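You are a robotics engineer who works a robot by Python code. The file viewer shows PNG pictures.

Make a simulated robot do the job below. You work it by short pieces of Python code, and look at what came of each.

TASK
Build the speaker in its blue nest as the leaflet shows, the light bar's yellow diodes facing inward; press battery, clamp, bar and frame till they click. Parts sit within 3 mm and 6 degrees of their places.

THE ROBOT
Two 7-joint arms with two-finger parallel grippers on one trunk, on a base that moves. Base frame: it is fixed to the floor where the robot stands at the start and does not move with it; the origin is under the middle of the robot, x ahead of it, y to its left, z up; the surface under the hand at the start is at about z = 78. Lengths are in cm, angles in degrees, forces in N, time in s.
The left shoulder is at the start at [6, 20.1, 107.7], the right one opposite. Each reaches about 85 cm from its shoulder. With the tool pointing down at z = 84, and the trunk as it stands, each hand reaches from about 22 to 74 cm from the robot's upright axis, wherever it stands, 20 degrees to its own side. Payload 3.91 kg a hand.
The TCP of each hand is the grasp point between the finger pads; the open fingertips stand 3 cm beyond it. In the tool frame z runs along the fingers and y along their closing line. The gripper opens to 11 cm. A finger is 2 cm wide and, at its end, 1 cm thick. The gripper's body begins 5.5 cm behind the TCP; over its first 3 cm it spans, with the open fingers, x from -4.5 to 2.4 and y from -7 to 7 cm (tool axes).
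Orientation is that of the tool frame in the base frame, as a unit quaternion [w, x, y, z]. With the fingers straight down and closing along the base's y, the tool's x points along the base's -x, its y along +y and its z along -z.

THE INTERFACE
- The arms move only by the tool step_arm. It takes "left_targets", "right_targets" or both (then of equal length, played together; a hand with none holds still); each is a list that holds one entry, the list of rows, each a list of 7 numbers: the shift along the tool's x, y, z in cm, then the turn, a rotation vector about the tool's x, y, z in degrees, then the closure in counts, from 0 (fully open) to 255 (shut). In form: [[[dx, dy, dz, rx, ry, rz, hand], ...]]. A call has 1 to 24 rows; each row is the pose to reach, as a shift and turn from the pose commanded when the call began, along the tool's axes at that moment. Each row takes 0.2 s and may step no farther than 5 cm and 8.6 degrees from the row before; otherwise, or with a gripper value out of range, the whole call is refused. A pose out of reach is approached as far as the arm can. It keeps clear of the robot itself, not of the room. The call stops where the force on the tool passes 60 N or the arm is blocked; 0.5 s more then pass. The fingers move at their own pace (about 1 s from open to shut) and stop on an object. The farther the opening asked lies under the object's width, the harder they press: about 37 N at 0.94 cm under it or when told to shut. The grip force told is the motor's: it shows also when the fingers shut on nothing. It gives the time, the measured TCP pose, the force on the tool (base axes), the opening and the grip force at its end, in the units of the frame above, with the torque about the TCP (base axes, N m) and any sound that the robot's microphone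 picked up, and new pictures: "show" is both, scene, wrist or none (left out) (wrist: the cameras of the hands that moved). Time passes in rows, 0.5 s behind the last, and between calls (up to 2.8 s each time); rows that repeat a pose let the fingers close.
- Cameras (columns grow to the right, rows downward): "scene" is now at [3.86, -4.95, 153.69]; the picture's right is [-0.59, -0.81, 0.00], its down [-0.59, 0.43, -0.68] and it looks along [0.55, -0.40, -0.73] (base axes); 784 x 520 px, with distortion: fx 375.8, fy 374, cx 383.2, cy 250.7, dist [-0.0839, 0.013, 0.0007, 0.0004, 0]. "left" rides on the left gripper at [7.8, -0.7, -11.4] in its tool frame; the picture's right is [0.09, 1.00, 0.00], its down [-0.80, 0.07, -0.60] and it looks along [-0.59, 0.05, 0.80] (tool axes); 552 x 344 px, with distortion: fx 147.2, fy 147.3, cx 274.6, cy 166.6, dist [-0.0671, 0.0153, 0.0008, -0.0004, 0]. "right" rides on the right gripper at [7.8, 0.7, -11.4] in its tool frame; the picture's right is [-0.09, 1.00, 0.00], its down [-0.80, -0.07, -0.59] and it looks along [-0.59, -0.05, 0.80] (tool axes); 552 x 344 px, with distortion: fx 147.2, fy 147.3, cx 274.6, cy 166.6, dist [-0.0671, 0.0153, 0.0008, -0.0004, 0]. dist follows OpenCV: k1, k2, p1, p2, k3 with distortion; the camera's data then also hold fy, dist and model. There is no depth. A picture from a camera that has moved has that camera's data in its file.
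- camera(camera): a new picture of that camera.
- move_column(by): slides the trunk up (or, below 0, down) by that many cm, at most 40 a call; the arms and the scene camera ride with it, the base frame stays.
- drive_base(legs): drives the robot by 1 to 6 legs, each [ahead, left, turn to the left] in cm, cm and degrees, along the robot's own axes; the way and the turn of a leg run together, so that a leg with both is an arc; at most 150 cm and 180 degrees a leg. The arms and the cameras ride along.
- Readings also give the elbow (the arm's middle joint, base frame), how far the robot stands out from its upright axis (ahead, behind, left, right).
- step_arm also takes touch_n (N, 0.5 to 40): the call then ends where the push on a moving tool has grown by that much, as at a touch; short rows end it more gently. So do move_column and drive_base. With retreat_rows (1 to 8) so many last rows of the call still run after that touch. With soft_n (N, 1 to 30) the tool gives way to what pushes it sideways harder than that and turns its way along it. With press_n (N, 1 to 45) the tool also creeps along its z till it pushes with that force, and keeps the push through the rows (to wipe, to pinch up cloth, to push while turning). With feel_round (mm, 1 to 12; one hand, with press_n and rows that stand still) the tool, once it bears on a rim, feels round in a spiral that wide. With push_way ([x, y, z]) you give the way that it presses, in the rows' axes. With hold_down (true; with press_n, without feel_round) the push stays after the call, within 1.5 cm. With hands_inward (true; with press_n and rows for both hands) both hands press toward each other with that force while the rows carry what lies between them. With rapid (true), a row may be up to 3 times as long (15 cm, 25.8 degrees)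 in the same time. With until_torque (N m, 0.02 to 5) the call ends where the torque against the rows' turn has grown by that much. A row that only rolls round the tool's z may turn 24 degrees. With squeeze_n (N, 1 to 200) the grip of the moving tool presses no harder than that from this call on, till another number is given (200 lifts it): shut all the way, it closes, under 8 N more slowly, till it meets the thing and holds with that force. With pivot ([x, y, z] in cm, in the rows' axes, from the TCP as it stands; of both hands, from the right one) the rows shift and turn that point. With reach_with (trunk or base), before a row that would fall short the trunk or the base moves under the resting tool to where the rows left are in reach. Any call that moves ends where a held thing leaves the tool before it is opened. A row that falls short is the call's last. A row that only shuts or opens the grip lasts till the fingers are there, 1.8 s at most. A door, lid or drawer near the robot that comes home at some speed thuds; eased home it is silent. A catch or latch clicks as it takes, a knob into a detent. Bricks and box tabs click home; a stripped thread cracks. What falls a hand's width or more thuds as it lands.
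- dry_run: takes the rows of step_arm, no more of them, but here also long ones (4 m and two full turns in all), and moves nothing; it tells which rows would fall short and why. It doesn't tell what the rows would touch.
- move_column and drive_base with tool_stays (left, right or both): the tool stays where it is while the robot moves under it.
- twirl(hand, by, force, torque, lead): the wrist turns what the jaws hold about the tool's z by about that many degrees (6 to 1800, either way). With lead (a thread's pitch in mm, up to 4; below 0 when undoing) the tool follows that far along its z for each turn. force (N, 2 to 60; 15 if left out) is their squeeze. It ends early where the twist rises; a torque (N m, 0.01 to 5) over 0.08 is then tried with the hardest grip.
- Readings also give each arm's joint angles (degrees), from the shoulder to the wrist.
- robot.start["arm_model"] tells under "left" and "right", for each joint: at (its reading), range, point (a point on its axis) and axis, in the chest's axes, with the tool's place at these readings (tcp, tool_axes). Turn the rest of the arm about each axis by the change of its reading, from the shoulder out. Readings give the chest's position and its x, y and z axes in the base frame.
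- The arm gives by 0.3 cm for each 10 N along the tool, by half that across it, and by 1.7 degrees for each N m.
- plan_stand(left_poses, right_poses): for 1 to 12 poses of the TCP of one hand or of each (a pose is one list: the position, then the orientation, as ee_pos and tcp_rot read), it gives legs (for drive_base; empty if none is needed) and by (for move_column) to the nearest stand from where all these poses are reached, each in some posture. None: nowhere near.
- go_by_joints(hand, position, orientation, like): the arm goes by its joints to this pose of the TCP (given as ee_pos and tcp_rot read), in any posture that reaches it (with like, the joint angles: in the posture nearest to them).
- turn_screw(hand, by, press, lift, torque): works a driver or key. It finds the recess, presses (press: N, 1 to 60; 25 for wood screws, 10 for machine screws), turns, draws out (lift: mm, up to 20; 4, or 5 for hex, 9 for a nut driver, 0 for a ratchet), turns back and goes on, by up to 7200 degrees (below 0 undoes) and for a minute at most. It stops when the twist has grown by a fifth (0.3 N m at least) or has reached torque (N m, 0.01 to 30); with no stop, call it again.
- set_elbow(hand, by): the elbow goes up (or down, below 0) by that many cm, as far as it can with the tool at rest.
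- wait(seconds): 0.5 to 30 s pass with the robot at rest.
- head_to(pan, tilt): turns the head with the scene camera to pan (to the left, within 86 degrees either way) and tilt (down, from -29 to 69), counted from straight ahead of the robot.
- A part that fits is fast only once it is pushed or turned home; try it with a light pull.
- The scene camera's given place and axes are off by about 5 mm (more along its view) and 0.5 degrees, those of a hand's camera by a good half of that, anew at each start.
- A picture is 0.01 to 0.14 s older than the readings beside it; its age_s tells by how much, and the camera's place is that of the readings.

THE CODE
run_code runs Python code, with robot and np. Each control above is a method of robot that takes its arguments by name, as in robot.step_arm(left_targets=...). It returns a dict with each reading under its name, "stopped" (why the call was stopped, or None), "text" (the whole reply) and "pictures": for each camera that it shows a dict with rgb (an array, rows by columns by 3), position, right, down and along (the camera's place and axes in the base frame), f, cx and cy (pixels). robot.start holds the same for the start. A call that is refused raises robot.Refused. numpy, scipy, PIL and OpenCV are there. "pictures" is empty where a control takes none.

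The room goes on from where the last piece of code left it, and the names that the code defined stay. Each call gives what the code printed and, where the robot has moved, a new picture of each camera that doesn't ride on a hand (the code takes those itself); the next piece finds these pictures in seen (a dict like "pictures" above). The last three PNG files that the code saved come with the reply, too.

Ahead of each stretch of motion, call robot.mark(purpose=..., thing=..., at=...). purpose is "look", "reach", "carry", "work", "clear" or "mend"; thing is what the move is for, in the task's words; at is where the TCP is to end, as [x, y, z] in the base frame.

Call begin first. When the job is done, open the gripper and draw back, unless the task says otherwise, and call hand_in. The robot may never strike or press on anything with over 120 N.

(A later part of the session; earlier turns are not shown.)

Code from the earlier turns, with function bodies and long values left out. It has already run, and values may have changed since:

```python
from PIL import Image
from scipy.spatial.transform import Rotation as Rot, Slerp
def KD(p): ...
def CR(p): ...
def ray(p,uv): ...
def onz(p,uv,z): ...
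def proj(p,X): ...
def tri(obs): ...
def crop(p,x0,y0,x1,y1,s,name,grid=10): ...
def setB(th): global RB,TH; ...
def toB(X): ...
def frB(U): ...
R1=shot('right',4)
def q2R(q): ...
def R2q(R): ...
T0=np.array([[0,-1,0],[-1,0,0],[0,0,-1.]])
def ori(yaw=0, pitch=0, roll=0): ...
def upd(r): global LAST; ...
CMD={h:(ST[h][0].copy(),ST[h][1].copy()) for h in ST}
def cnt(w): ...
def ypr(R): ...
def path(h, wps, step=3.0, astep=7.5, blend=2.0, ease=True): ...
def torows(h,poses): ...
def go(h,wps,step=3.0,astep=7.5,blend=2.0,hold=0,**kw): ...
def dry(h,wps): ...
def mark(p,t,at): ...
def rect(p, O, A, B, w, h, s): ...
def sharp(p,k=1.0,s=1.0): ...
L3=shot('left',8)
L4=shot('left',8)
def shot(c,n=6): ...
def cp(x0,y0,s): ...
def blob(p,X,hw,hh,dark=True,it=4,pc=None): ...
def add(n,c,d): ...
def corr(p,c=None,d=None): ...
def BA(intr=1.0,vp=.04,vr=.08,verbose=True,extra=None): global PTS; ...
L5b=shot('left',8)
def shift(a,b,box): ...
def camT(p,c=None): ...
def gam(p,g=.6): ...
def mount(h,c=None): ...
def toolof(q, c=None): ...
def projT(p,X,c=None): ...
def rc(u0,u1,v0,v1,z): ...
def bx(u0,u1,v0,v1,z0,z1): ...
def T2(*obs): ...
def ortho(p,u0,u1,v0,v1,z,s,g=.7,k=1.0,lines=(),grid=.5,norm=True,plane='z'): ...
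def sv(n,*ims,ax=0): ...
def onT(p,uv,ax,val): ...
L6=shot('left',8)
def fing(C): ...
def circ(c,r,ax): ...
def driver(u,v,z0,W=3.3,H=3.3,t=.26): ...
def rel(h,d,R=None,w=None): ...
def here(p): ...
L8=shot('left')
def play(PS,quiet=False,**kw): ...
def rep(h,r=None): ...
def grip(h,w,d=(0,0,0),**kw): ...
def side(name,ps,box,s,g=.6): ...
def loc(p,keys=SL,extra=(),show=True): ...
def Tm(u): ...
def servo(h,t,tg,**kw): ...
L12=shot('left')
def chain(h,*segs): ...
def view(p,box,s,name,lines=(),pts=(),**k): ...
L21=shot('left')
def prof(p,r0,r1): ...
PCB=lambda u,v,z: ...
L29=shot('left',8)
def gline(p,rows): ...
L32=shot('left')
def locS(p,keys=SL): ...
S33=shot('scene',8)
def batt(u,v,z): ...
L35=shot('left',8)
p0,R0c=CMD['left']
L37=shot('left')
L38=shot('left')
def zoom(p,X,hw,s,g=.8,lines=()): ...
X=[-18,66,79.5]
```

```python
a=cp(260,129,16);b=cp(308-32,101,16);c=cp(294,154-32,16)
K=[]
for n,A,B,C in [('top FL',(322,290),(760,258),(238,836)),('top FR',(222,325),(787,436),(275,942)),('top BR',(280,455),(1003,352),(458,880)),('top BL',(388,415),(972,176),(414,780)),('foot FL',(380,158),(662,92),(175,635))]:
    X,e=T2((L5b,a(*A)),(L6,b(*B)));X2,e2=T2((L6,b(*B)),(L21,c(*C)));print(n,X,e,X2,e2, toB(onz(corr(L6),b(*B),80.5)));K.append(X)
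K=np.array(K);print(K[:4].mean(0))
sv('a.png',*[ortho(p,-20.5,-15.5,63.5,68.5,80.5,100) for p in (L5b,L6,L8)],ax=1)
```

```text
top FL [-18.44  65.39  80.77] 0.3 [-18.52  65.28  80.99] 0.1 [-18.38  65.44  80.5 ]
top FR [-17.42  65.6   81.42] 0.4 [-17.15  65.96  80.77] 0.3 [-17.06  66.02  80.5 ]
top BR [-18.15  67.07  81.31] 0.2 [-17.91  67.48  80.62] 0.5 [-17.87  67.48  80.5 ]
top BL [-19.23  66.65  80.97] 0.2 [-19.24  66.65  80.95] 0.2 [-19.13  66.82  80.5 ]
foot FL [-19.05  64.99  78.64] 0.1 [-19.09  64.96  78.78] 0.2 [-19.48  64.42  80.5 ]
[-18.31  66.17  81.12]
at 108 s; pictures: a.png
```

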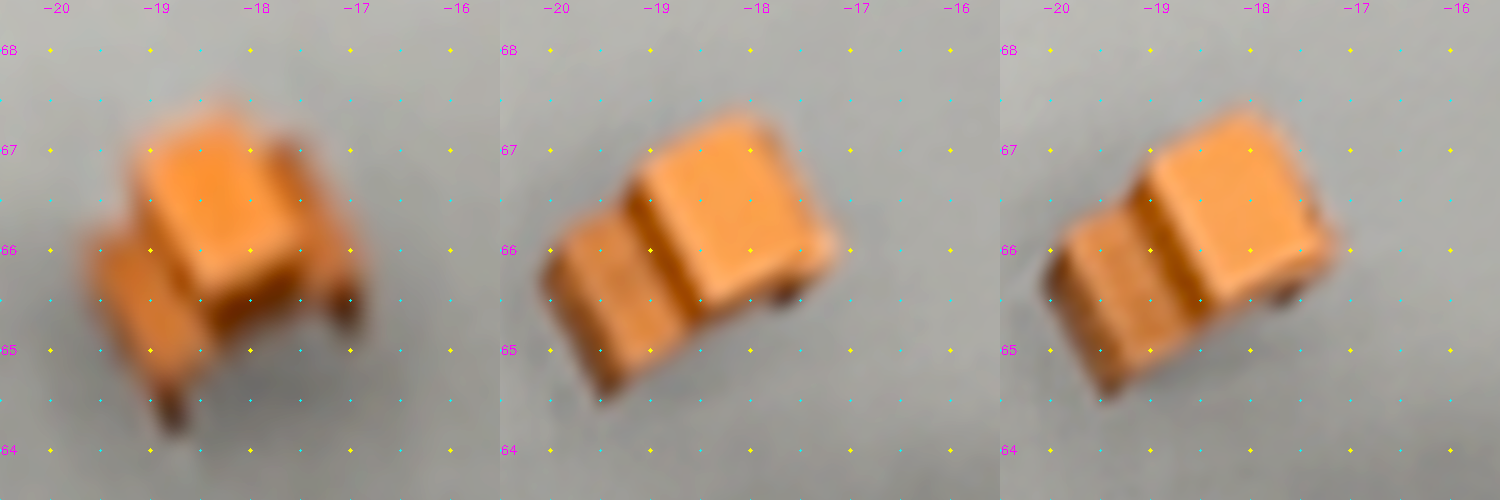

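```python
mark('reach','clamp',[-18.25,66.35,83.05])
r=go('left',[([2,54.6,89.3],None,0),([-8,59.5,90],ori(58),2.6),([-18.25,66.35,87.5],ori(28)),([-18.25,66.35,84.3],)],step=3,astep=8.4,blend=2,hold=1)
L39=shot('left',8);t,R=here(L39);S39=shot('scene',8)
def Rz(a): return Rot.from_euler('z',a,degrees=True).as_matrix()
def xf(Ls,R,t): return [(np.array(L)@R.T+t).tolist() for L in Ls]
CL=bx(-.55,.55,-.78,.78,1.55,2.25)+bx(-1.25,-.97,-.78,.78,0,.85)+bx(.97,1.25,-.78,.78,0,.85)
view(L39,(250,115,295,160),22,'a.png',xf(CL,Rz(28),[-18.25,66.35,78.4]),g=.7);view(L39,(250,115,295,160),22,'b.png',g=.7)
view(S39,(338,278,410,330),14,'c.png',batt(2,54.55,80.55),g=.6)
```

```text
left t 110.7 pos [-18.17  66.35  84.19] ypr [28.13 -0.    0.11] F [ 0.39 -0.16 -0.2 ] T [0.02 0.01 0.  ] open 2.46 grip 0.0 stop None
tool by camera [-18.19  66.35  84.12] [28.04 -0.33  0.14] cmd [-18.25  66.35  84.3 ]
at 111 s; pictures: scene, a.png, b.png, c.png
```

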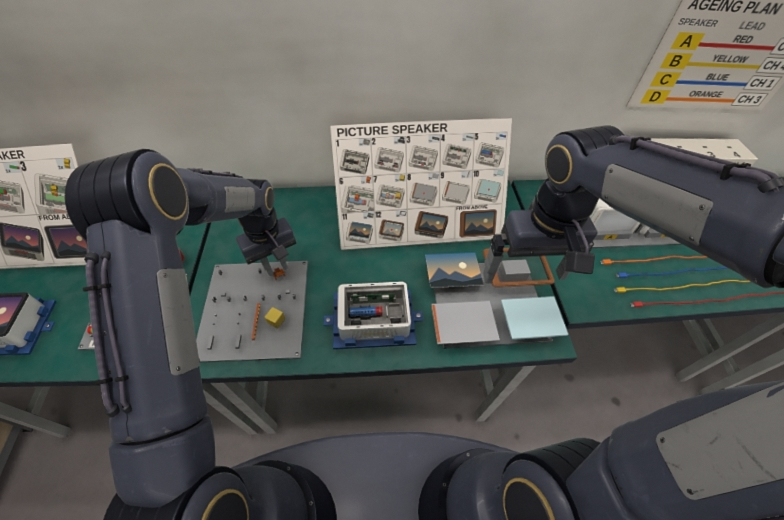

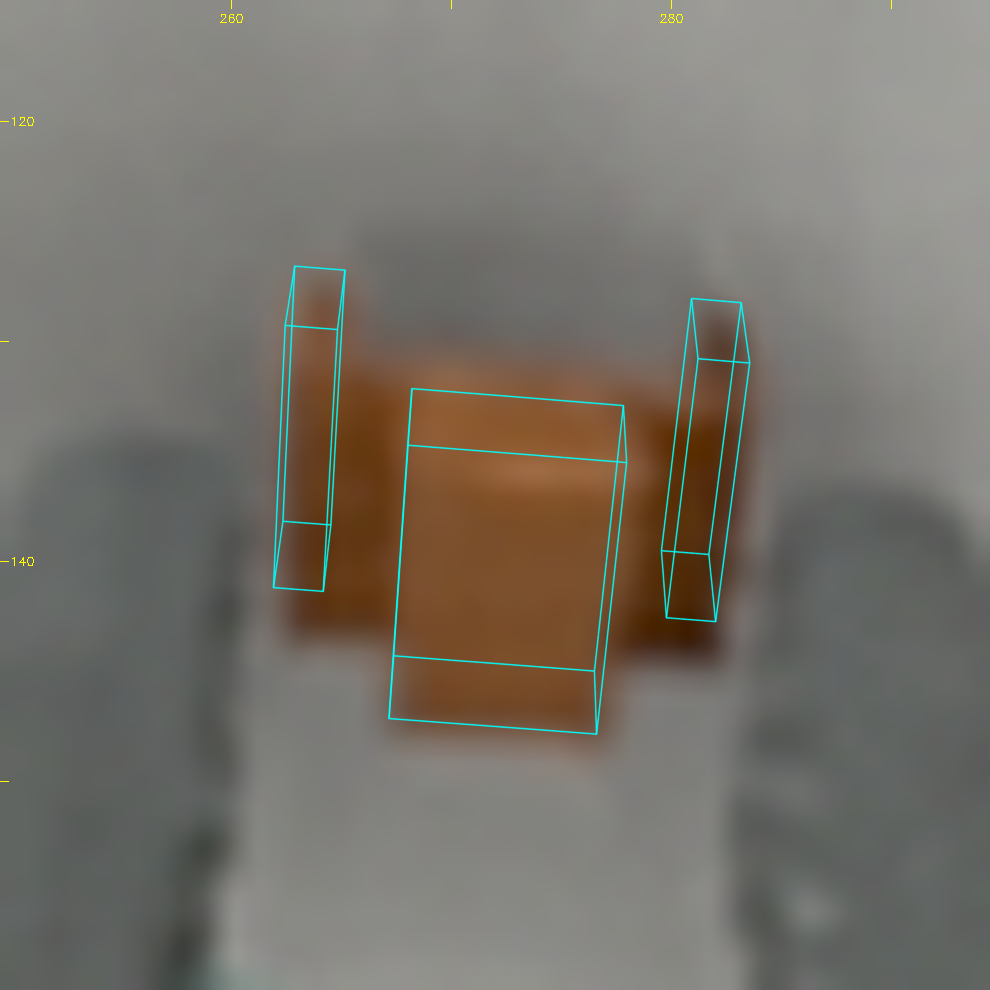

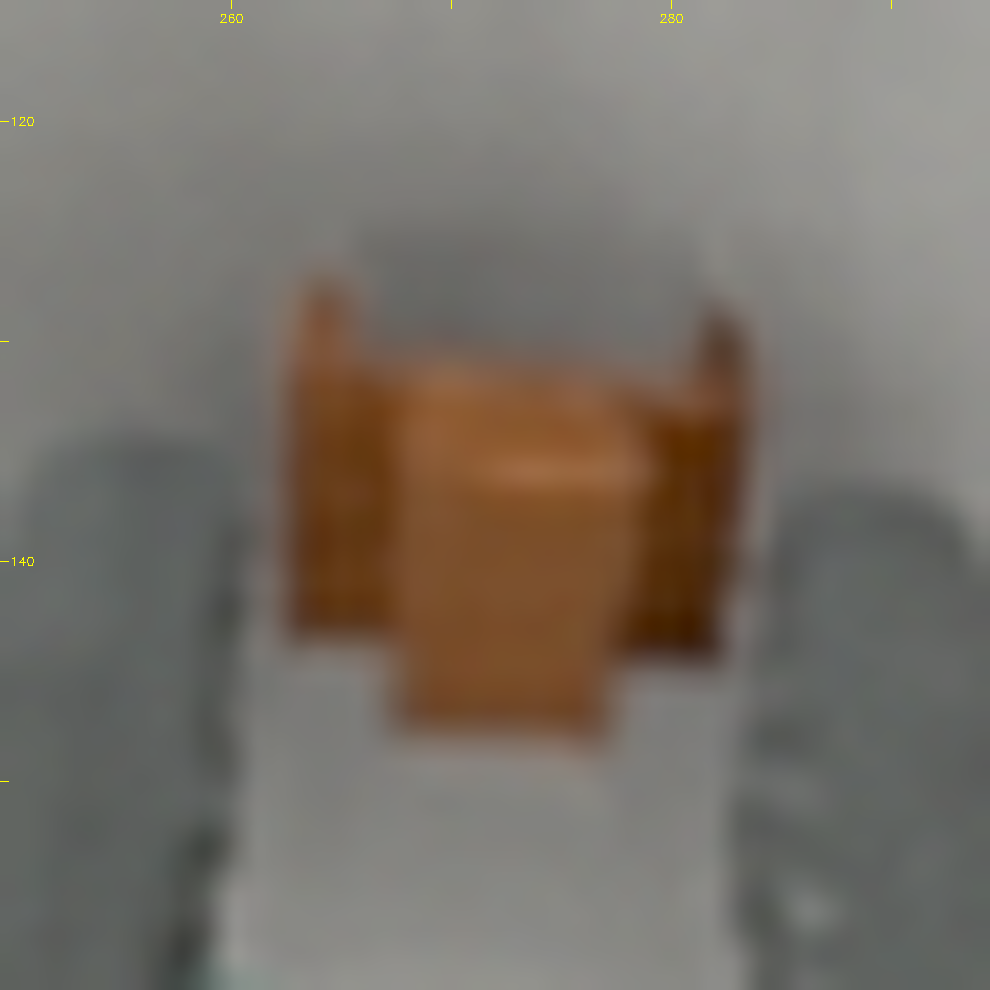

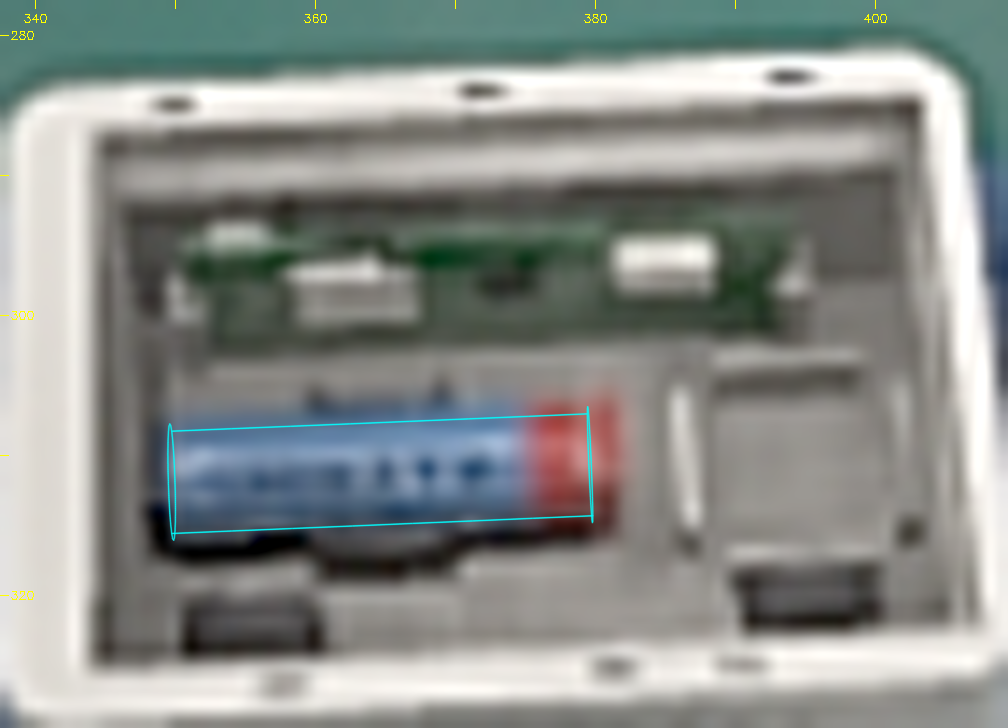

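```python
r=go('left',[([-18.3,66.38,82.98],)],step=.3,touch_n=3)
r=grip('left',0,squeeze_n=200)
L40=shot('left');tg_,R=here(L40)
if .9<r['left_opening']<1.4:
    mark('carry','clamp',[2,54.55,85.0])
    wps=[([-18,66.2,88],),([-13,63.5,90.8],ori(42)),([1,55.2,90.8],ori(86)),([1.98,54.61,89.3],ori(90.2)),([1.98,54.61,87.0],)]
    ps=chain('left',(wps,dict(step=2.6,astep=8.4,blend=2)),([([1.98,54.61,86.0],)],dict(step=.4)))
    r=play({'left':ps})
    L41=shot('left',8);t,R=loc(L41,['f2','f3','b2','b3','f1'])
    HORN=[rc(u,u+.25,v,v+.35,81.05) for u in(.9,2.85) for v in (53.25,55.5)]
    view(L41,(250,105,295,160),18,'a.png',HORN,g=.6);A=np.array(Image.open('a.png'))
    CL=bx(-.6,.6,-.8,.8,1.3,2.3)+bx(-1.25,-.97,-.8,.8,0,1.3)+bx(.97,1.25,-.8,.8,0,1.3)
    view(L41,(250,105,295,160),18,'a.png',xf(CL,T0.T,[0,0,4.45]),tool=True,g=.6);sv('a.png',A,np.array(Image.open('a.png')),ax=1)
    sv('b.png',*[np.concatenate([ortho(p,0,4,52.5,56.5,81.05,110,g=.4) for p in pp],1) for pp in ((L3,L4,L12),(L32,L37,L29))])
```

```text
left t 112.3 pos [-18.29  66.28  83.02] ypr [28.13 -0.    0.11] F [0.38 0.38 0.3 ] T [-0.03  0.01  0.01] open 2.46 grip 0.0 stop None
left t 113.1 pos [-18.3   66.27  83.04] ypr [28.13 -0.    0.11] F [-0.46 -0.96  2.8 ] T [ 0.   -0.03 -0.01] open 1.08 grip 37.4 stop None
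   >> left_mean force: [-0.04, 0.57, 2.19]
   >> right_mean force: [0.03, 0.22, 0.11]
tool by camera [-18.27  66.37  82.94] [28.09 -0.14  0.08] cmd [-18.3   66.38  82.98]
left t 117.0 pos [ 1.92 54.51 85.94] ypr [90.1 -0.   0. ] F [ 0.42 -0.47  0.5 ] T [-0.01 -0.05  0.01] open 1.08 grip 36.9 stop None
loc ['f2', 'f3', 'b2', 'b3', 'f1'] res 0.19 d [ 0.09  0.13  0.08 -0.05 -0.04  0.08]
tool by camera [ 1.98 54.51 85.86] [89.98 -0.18  0.13] cmd [ 1.98 54.61 86.  ]
at 117 s; pictures: scene, a.png, b.png
```

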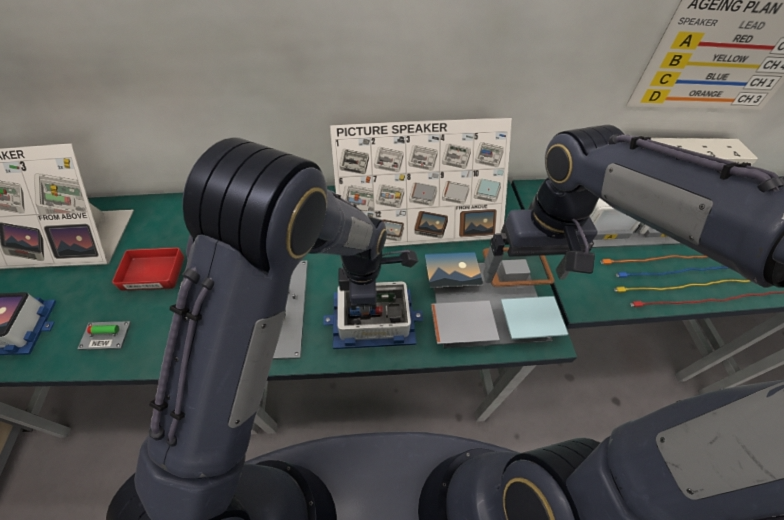

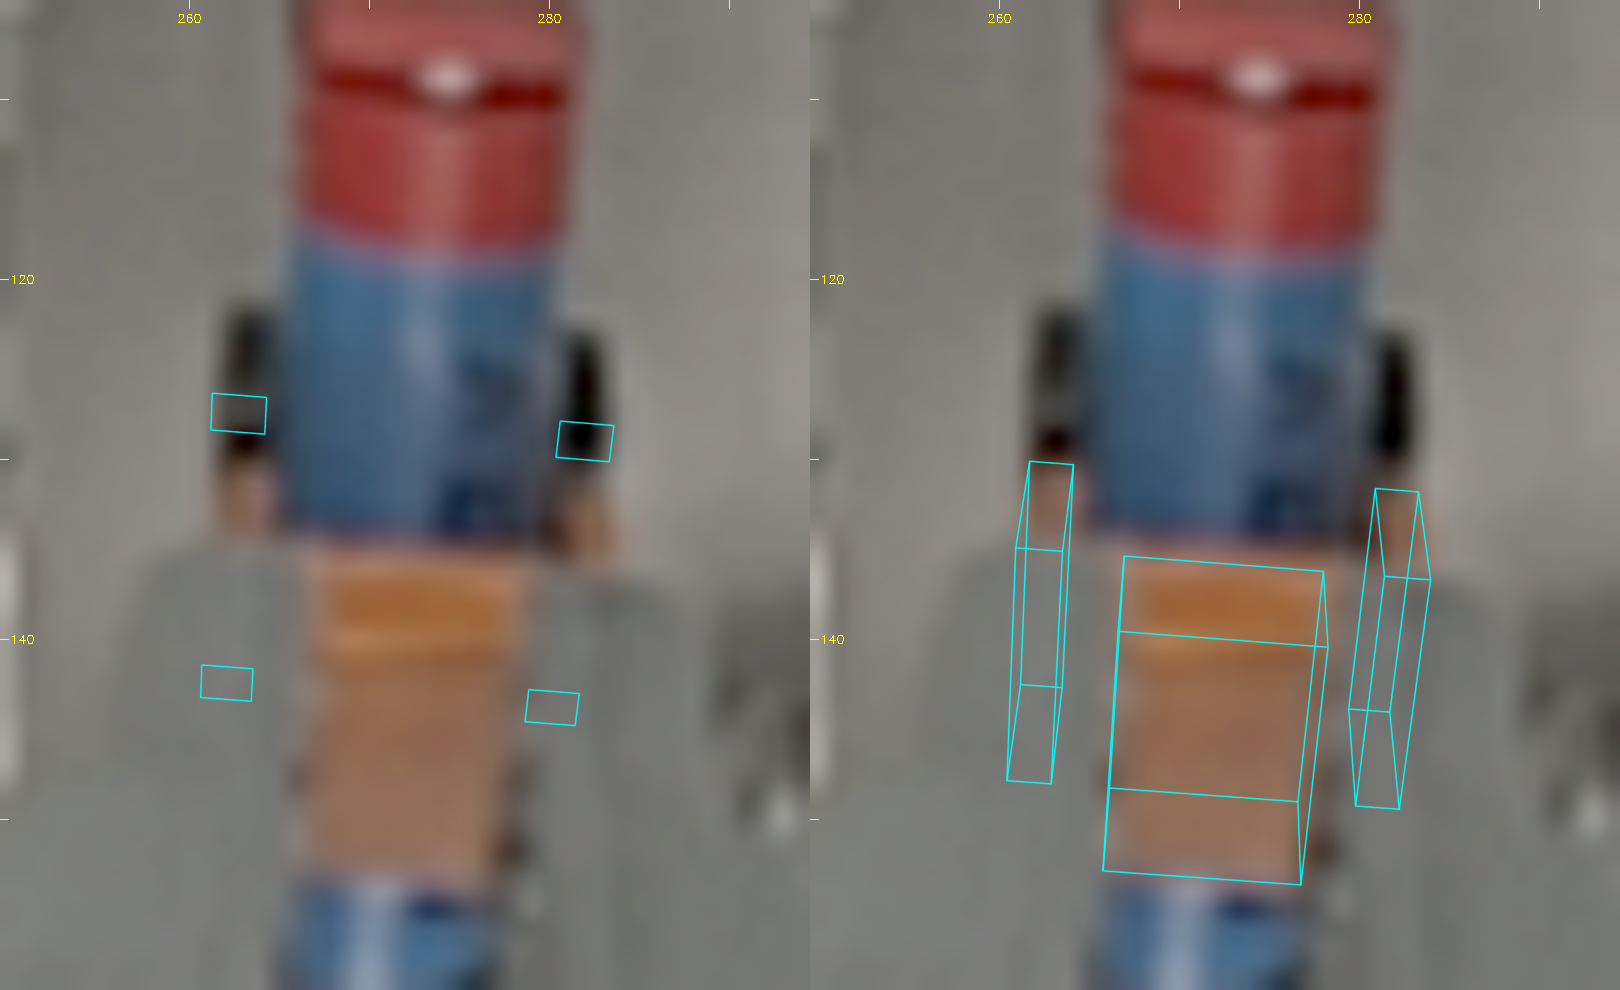

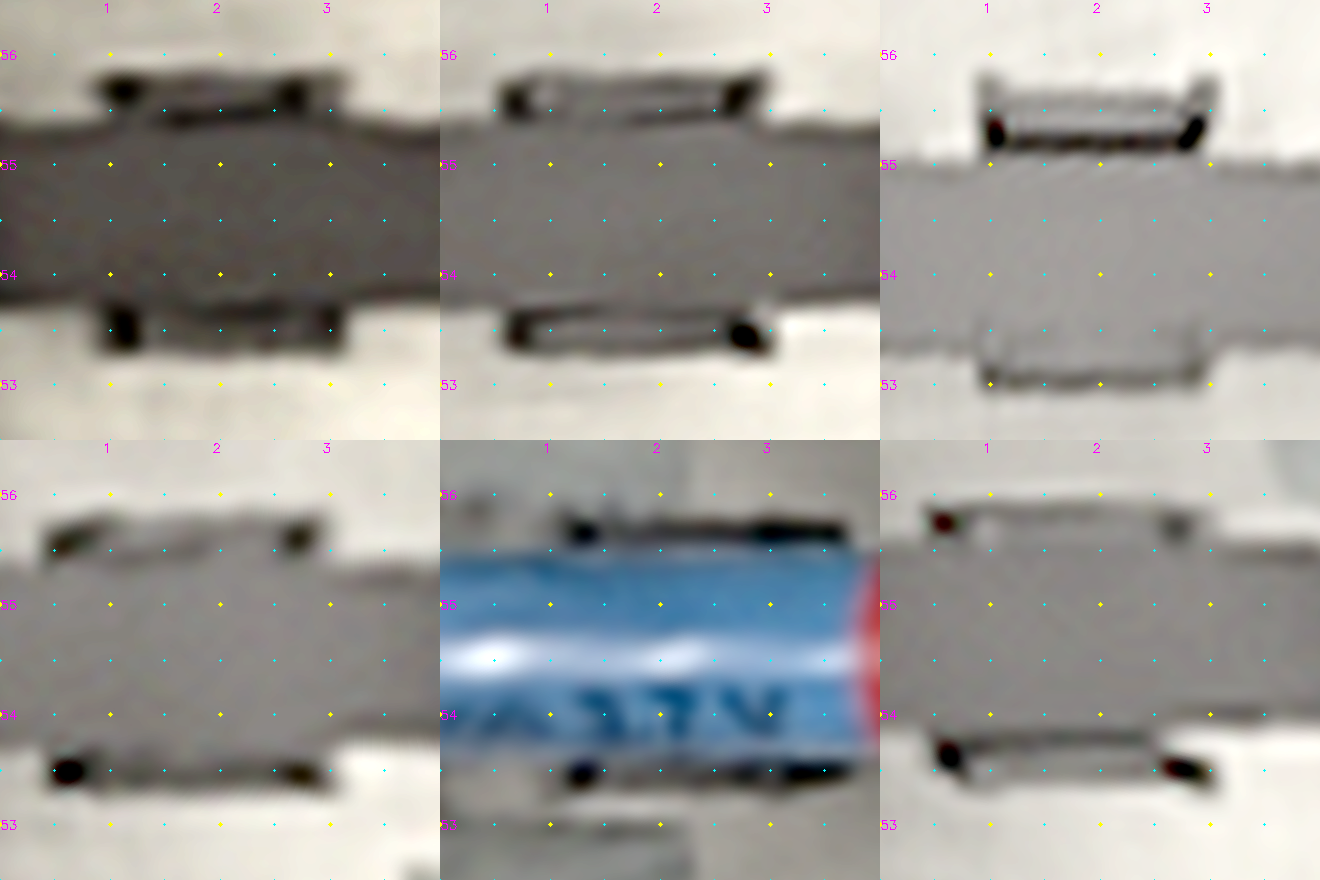

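```python
r=go('left',[([2.03,54.64,85.85],),([2.03,54.64,84.9],)],step=.12,blend=.1,touch_n=3)
L42=shot('left');t,R=loc(L42,['f2','f3','b2','b3'])
view(L42,(250,105,295,160),16,'a.png',HORN,g=.6)
```

```text
left t 119.8 pos [ 2.02 54.62 84.97] ypr [90.04  0.35  0.09] F [-1.85 -0.25 -2.3 ] T [0.05 0.1  0.  ] open 1.08 grip 37.1 stop stopped in row 11 (left hand): the force on the tool changed by as much as was asked; the commanded pose now lies on the row's line, as far along as the tool got
   >> heard: snap
loc ['f2', 'f3', 'b2', 'b3'] res 0.37 d [ 0.18  0.01  0.08 -0.01 -0.04  0.05]
tool by camera [ 1.97 54.56 84.89] [90.04  0.23  0.18] cmd [ 2.03 54.64 84.97]
at 120 s; pictures: scene, a.png
```

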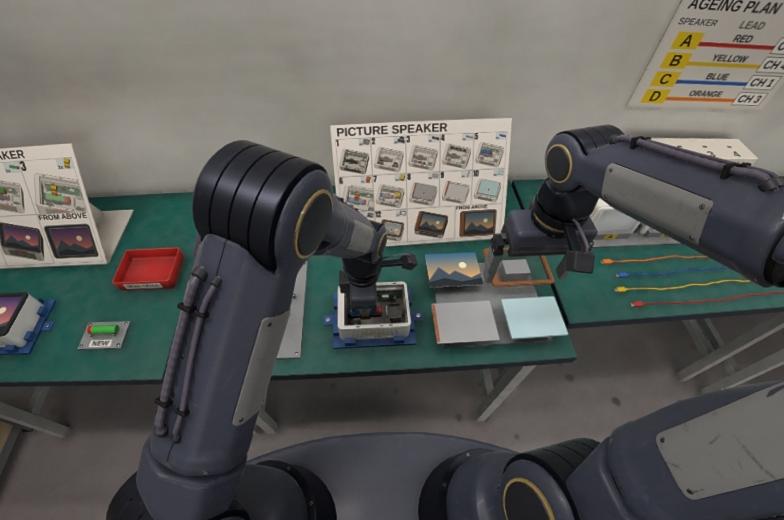

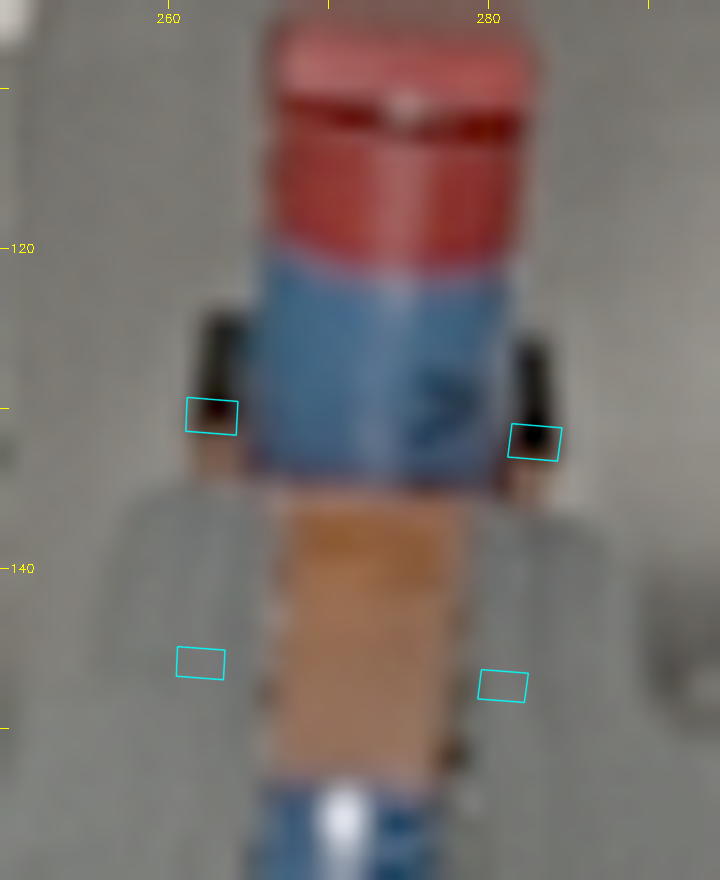

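```python
mark('work','clamp',[2,54.6,84.8])
r=go('left',[rel('left',[-.03,0,-.4])],step=.14,touch_n=14)
mark('clear','clamp',[2,54.6,88.5])
p0=np.array([2.0,54.62,84.95]);R0c=CMD['left'][1]
r=play({'left':[(p0,R0c,255),(p0,R0c,cnt(2.0))]})
mark('reach','yellow foam block',[-17.62,54.28,83.75])
r=go('left',[([2,54.6,89],None,2.0),([-6,54.5,89.5],ori(76),4.4),([-17.62,54.28,88],ori(58.8)),([-17.62,54.28,85.0],)],step=3,astep=8.4,blend=2,hold=1)
L43=shot('left',8);t,R=here(L43);S43=shot('scene',8)
FO=bx(-1.45,1.45,-1.45,1.45,0,2.87)
view(L43,(240,105,305,170),14,'a.png',xf(FO,Rz(58.8),[-17.62,54.28,78.4]),g=.7)
view(S43,(338,278,410,330),14,'b.png',xf(CL,Rz(90),[2,54.55,80.5]),g=.6)
sv('c.png',*[ortho(p,5.8,11,51,58,80.25,100,g=.6) for p in (L3,L35,L41)],ax=1)
```

```text
left t 120.8 pos [ 2.   54.6  84.95] ypr [90.04  0.29  0.19] F [-3.49 -1.5   7.5 ] T [-0.01  0.09  0.01] open 1.08 grip 36.8 stop None
left t 122.0 pos [ 2.13 54.56 85.15] ypr [90.1   0.1   0.06] F [ 0.22 -0.77 -0.1 ] T [0.03 0.02 0.01] open 1.97 grip 0.1 stop None
left t 124.4 pos [-17.48  54.34  85.  ] ypr [59.09 -0.14  0.07] F [-0.21  1.    0.4 ] T [-0.03  0.01 -0.01] open 4.33 grip 0.1 stop None
tool by camera [-17.49  54.46  85.06] [59.01 -0.39  0.15] cmd [-17.62  54.28  85.  ]
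at 124 s; pictures: scene, a.png, b.png, c.png
```

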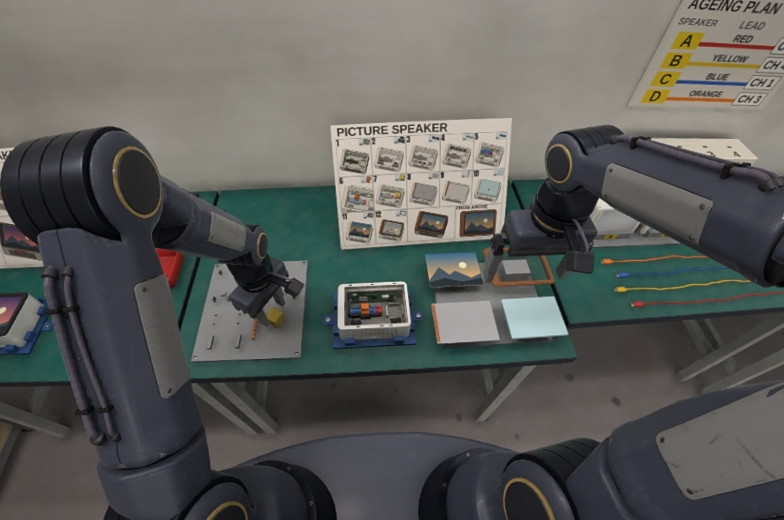

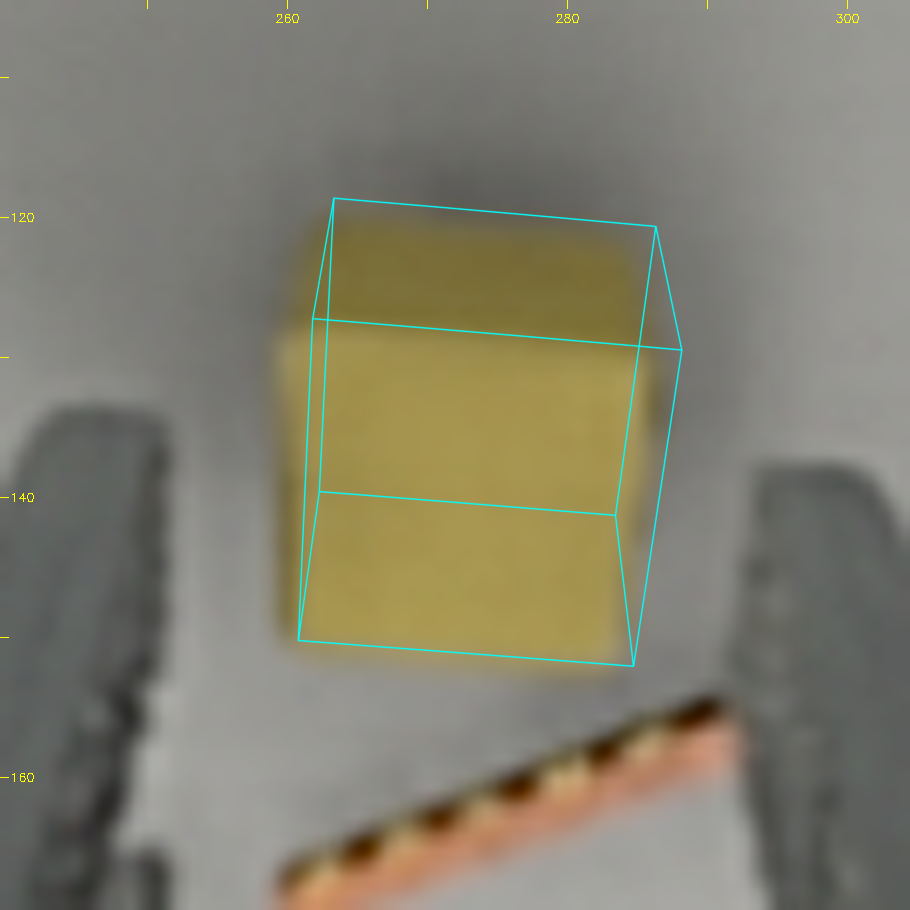

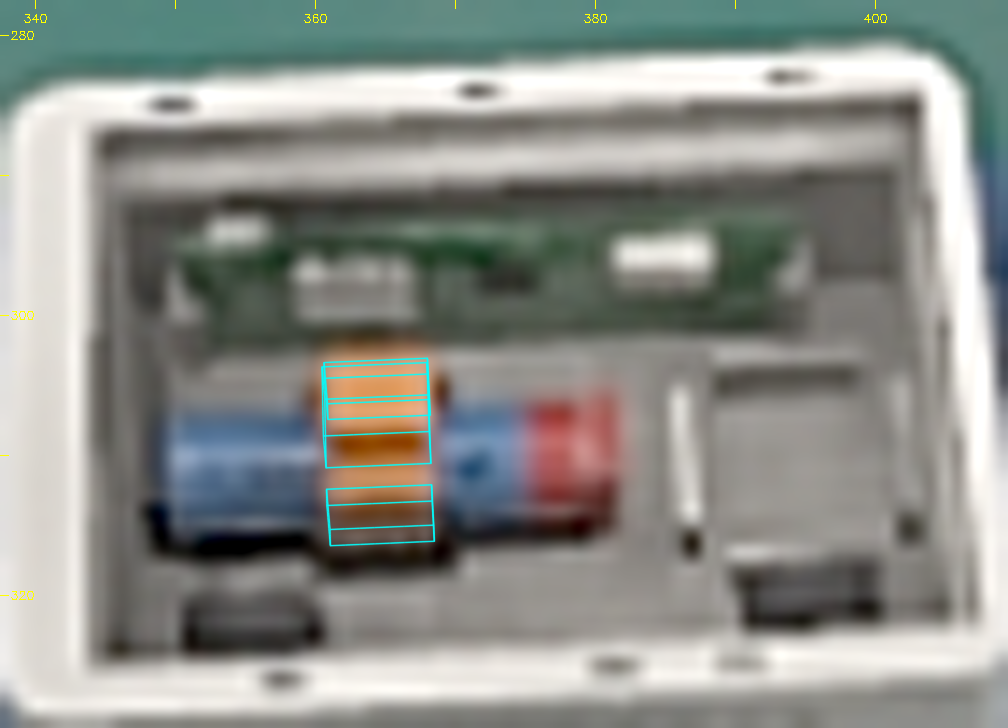

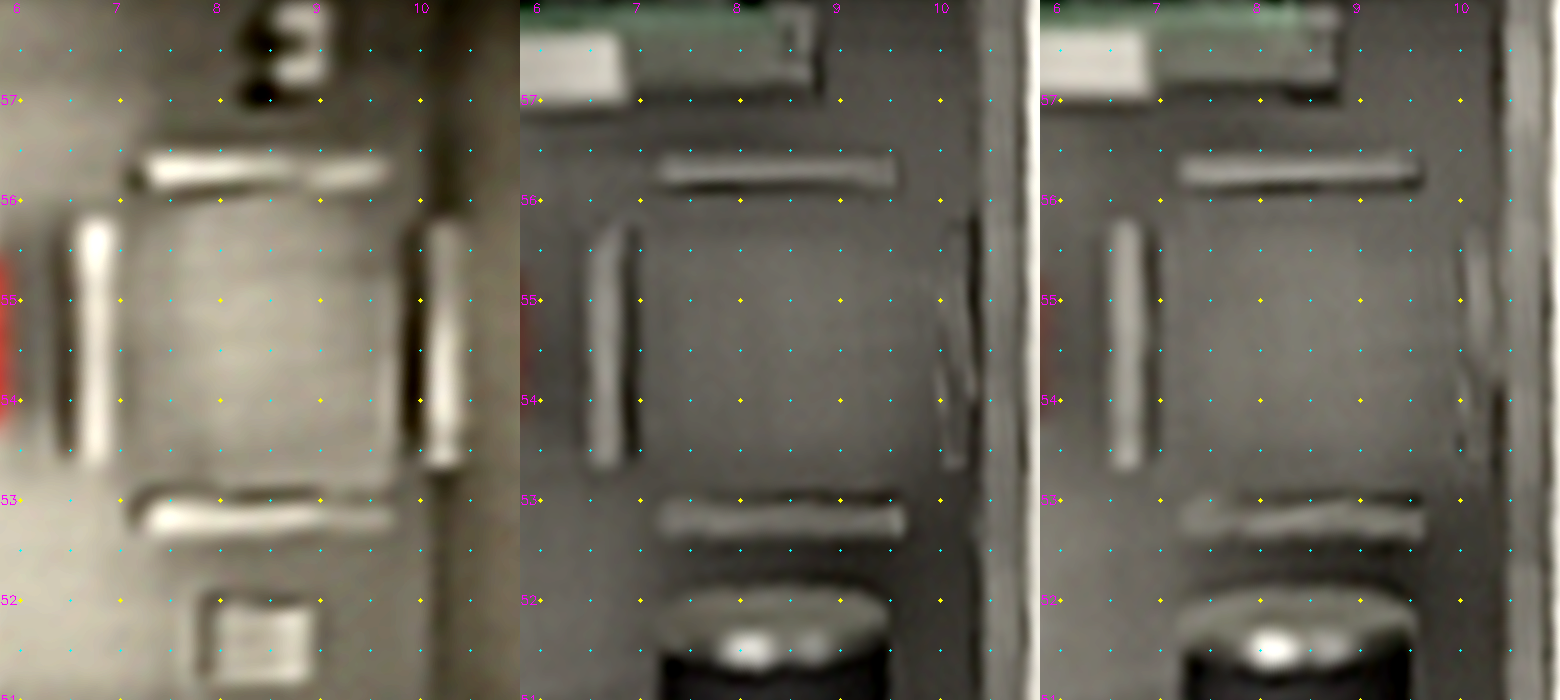

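```python
r=go('left',[([-17.6,54.38,83.75],)],step=.35,touch_n=3)
r=grip('left',0,squeeze_n=12)
L44=shot('left');tg_,R=here(L44)
if 2.3<r['left_opening']<3.2:
    mark('carry','yellow foam block',[8.46,54.55,85.0])
    wps=[([-17.4,54.4,88.5],),([-12,54.5,91.5],ori(66)),([7,54.6,91.5],ori(88)),([8.42,54.63,90.2],ori(90.2)),([8.42,54.63,88.8],)]
    ps=chain('left',(wps,dict(step=2.8,astep=8.4,blend=2)))
    r=play({'left':ps+[ps[-1]]})
    L45=shot('left',8);t,R=loc(L45,['f2','f3','b2','b3'])
    FO=bx(-1.5,1.5,-1.5,1.5,0,2.95)
    view(L45,(235,100,315,175),12,'a.png',xf(FO,T0.T,[0,0,5.3]),tool=True,g=.7)
```

```text
left t 125.8 pos [-17.48  54.32  83.9 ] ypr [59.2  -0.25  0.04] F [-0.11  1.26  0.7 ] T [ 0.03  0.   -0.01] open 4.33 grip 0.1 stop None
left t 127.6 pos [-17.51  54.35  83.94] ypr [58.58 -0.25  0.04] F [ 0.56 -1.06  0.4 ] T [-0.01 -0.    0.  ] open 2.95 grip 10.4 stop None
   >> left_mean force: [0.18, -0.19, -0.11]
   >> right_mean force: [0.01, -0.18, 0.1]
tool by camera [-17.51  54.45  83.84] [58.66 -0.31  0.08] cmd [-17.6   54.38  83.75]
left t 130.6 pos [ 8.55 54.69 88.84] ypr [90.04 -0.13 -0.22] F [ 0.39 -0.16 -0.8 ] T [0.01 0.   0.03] open 2.94 grip 9.9 stop None
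loc ['f3', 'b3'] res 0.07 d [ 0.14  0.16  0.12 -0.03  0.02  0.04]
tool by camera [ 8.51 54.63 88.69] [90.04 -0.12 -0.2 ] cmd [ 8.42 54.63 88.8 ]
at 131 s; pictures: scene, a.png
```

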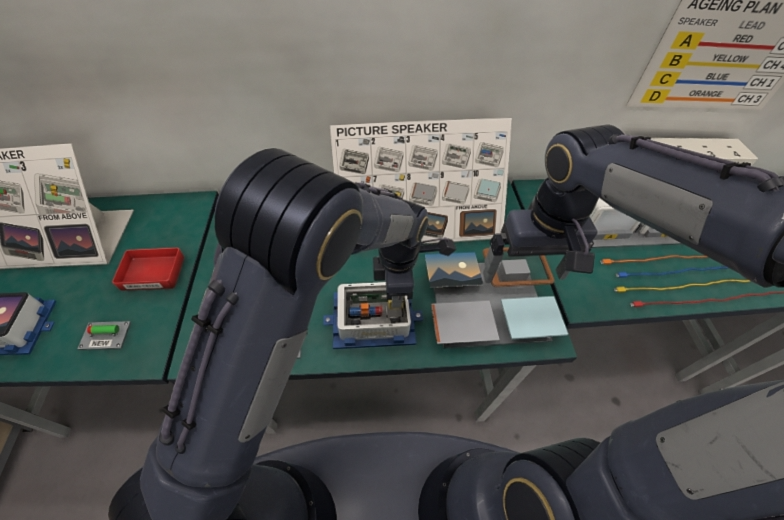

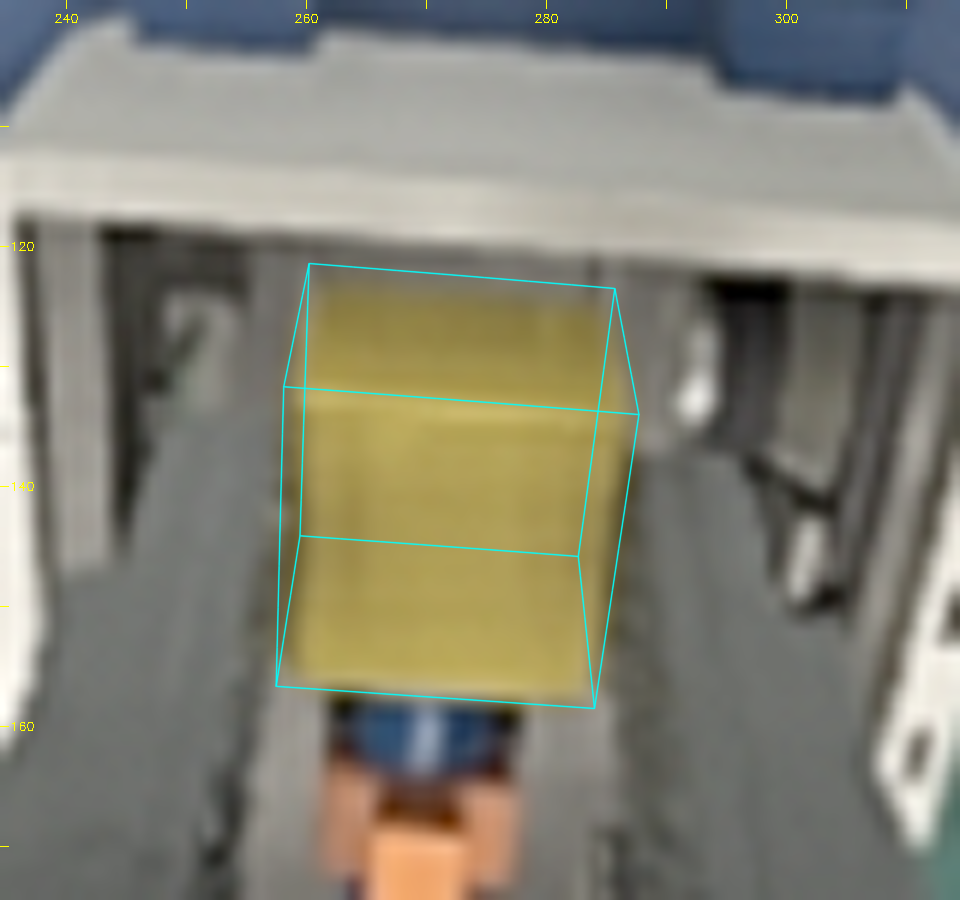

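```python
ps=chain('left',([([8.45,54.6,86.1],)],dict(step=.5,ease=False)),([([8.45,54.6,85.03],)],dict(step=.15)))
r=play({'left':ps},touch_n=2.5)
L46=shot('left');t,R=loc(L46,['f2','f3','b2','b3'])
view(L46,(225,105,325,185),11,'a.png',g=.6)
```

```text
left t 133.8 pos [ 8.63 54.7  85.21] ypr [90.04 -0.03 -0.16] F [ 0.29  0.34 -0.4 ] T [-0.03  0.04  0.  ] open 2.94 grip 10.0 stop None
loc ['f3', 'b3'] res 0.12 d [ 0.16  0.08 -0.04 -0.02  0.02  0.09]
tool by camera [ 8.52 54.53 85.09] [89.93 -0.25 -0.15] cmd [ 8.45 54.6  85.03]
at 134 s; pictures: scene, a.png
```

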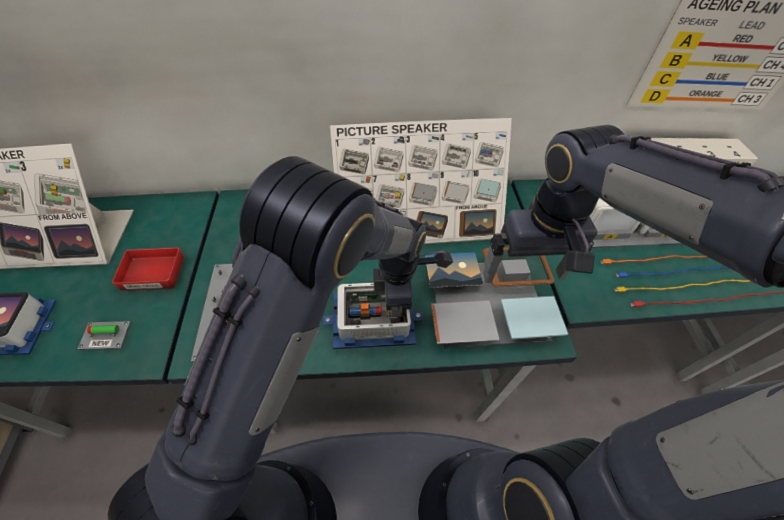

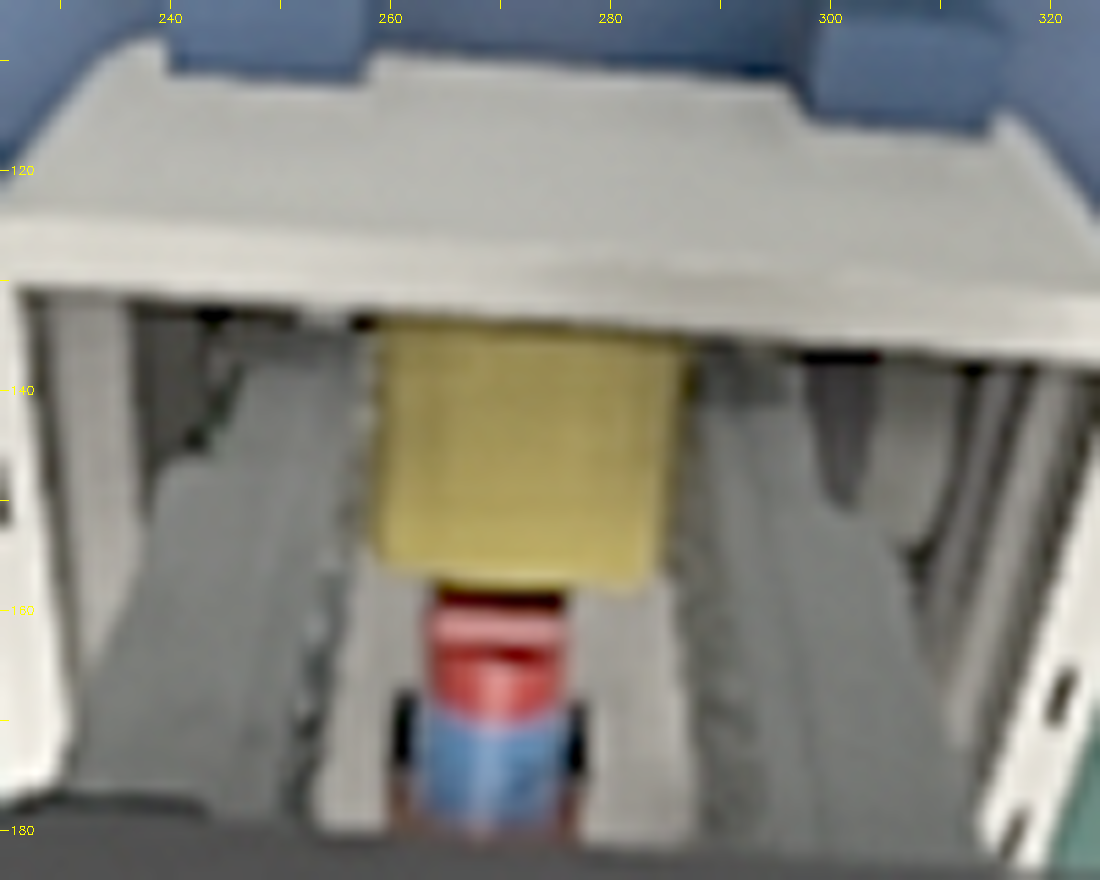

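```python
mark('clear','yellow foam block',[2.5,54.6,90])
p0,R0c=CMD['left']
r=play({'left':[(p0,R0c,cnt(3.4))]})
r=go('left',[([8.45,54.6,89],),([2.5,54.3,90],)],step=2.4,blend=1.2)
L47=shot('left',8);t,R=loc(L47,['f1','f2','f3','b1','b2','b3'])
ALL=xf(bx(-1.5,1.5,-1.5,1.5,0,2.8),np.eye(3),[8.46,54.55,79.27])+xf(CL,Rz(90),[2,54.55,80.5])+bx(-1.01,8.59,57.36,57.52,79.27,82.67)+sum([bx(u-w,u+w,49.88,50.12,79.27,82.6) for u,w in((8.52,1.68),(4.22,2.1),(-.07,1.68))],[])
view(L47,(210,35,345,170),8,'a.png',ALL,g=.6);view(L47,(210,35,345,170),8,'b.png',g=.6)
R47=shot('right',8)
sv('c.png',ortho(R47,13,46,42,71,83.3,26,grid=1),ortho(S43,13,46,42,71,83.3,26,grid=1),ax=1)
```

```text
left t 134.6 pos [ 8.61 54.7  85.24] ypr [90.45 -0.03 -0.16] F [ 0.64  1.04 -0.3 ] T [0.   0.   0.05] open 3.42 grip 0.0 stop None
   >> left_mean force: [0.07, 0.24, -0.1]
   >> right_mean force: [-0.3, 0.13, -0.04]
left t 136.3 pos [ 2.72 54.43 90.21] ypr [90.36 -0.03 -0.16] F [-0.53  0.21  0.8 ] T [-0.02 -0.01  0.  ] open 3.42 grip 0.1 stop None
loc ['f2', 'f3', 'b2', 'b3'] res 0.14 d [ 0.08  0.08  0.01 -0.02  0.01 -0.02]
tool by camera [ 2.62 54.28 90.07] [90.4  -0.23 -0.05] cmd [ 2.5 54.3 90. ]
at 136 s; pictures: scene, a.png, b.png, c.png
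```

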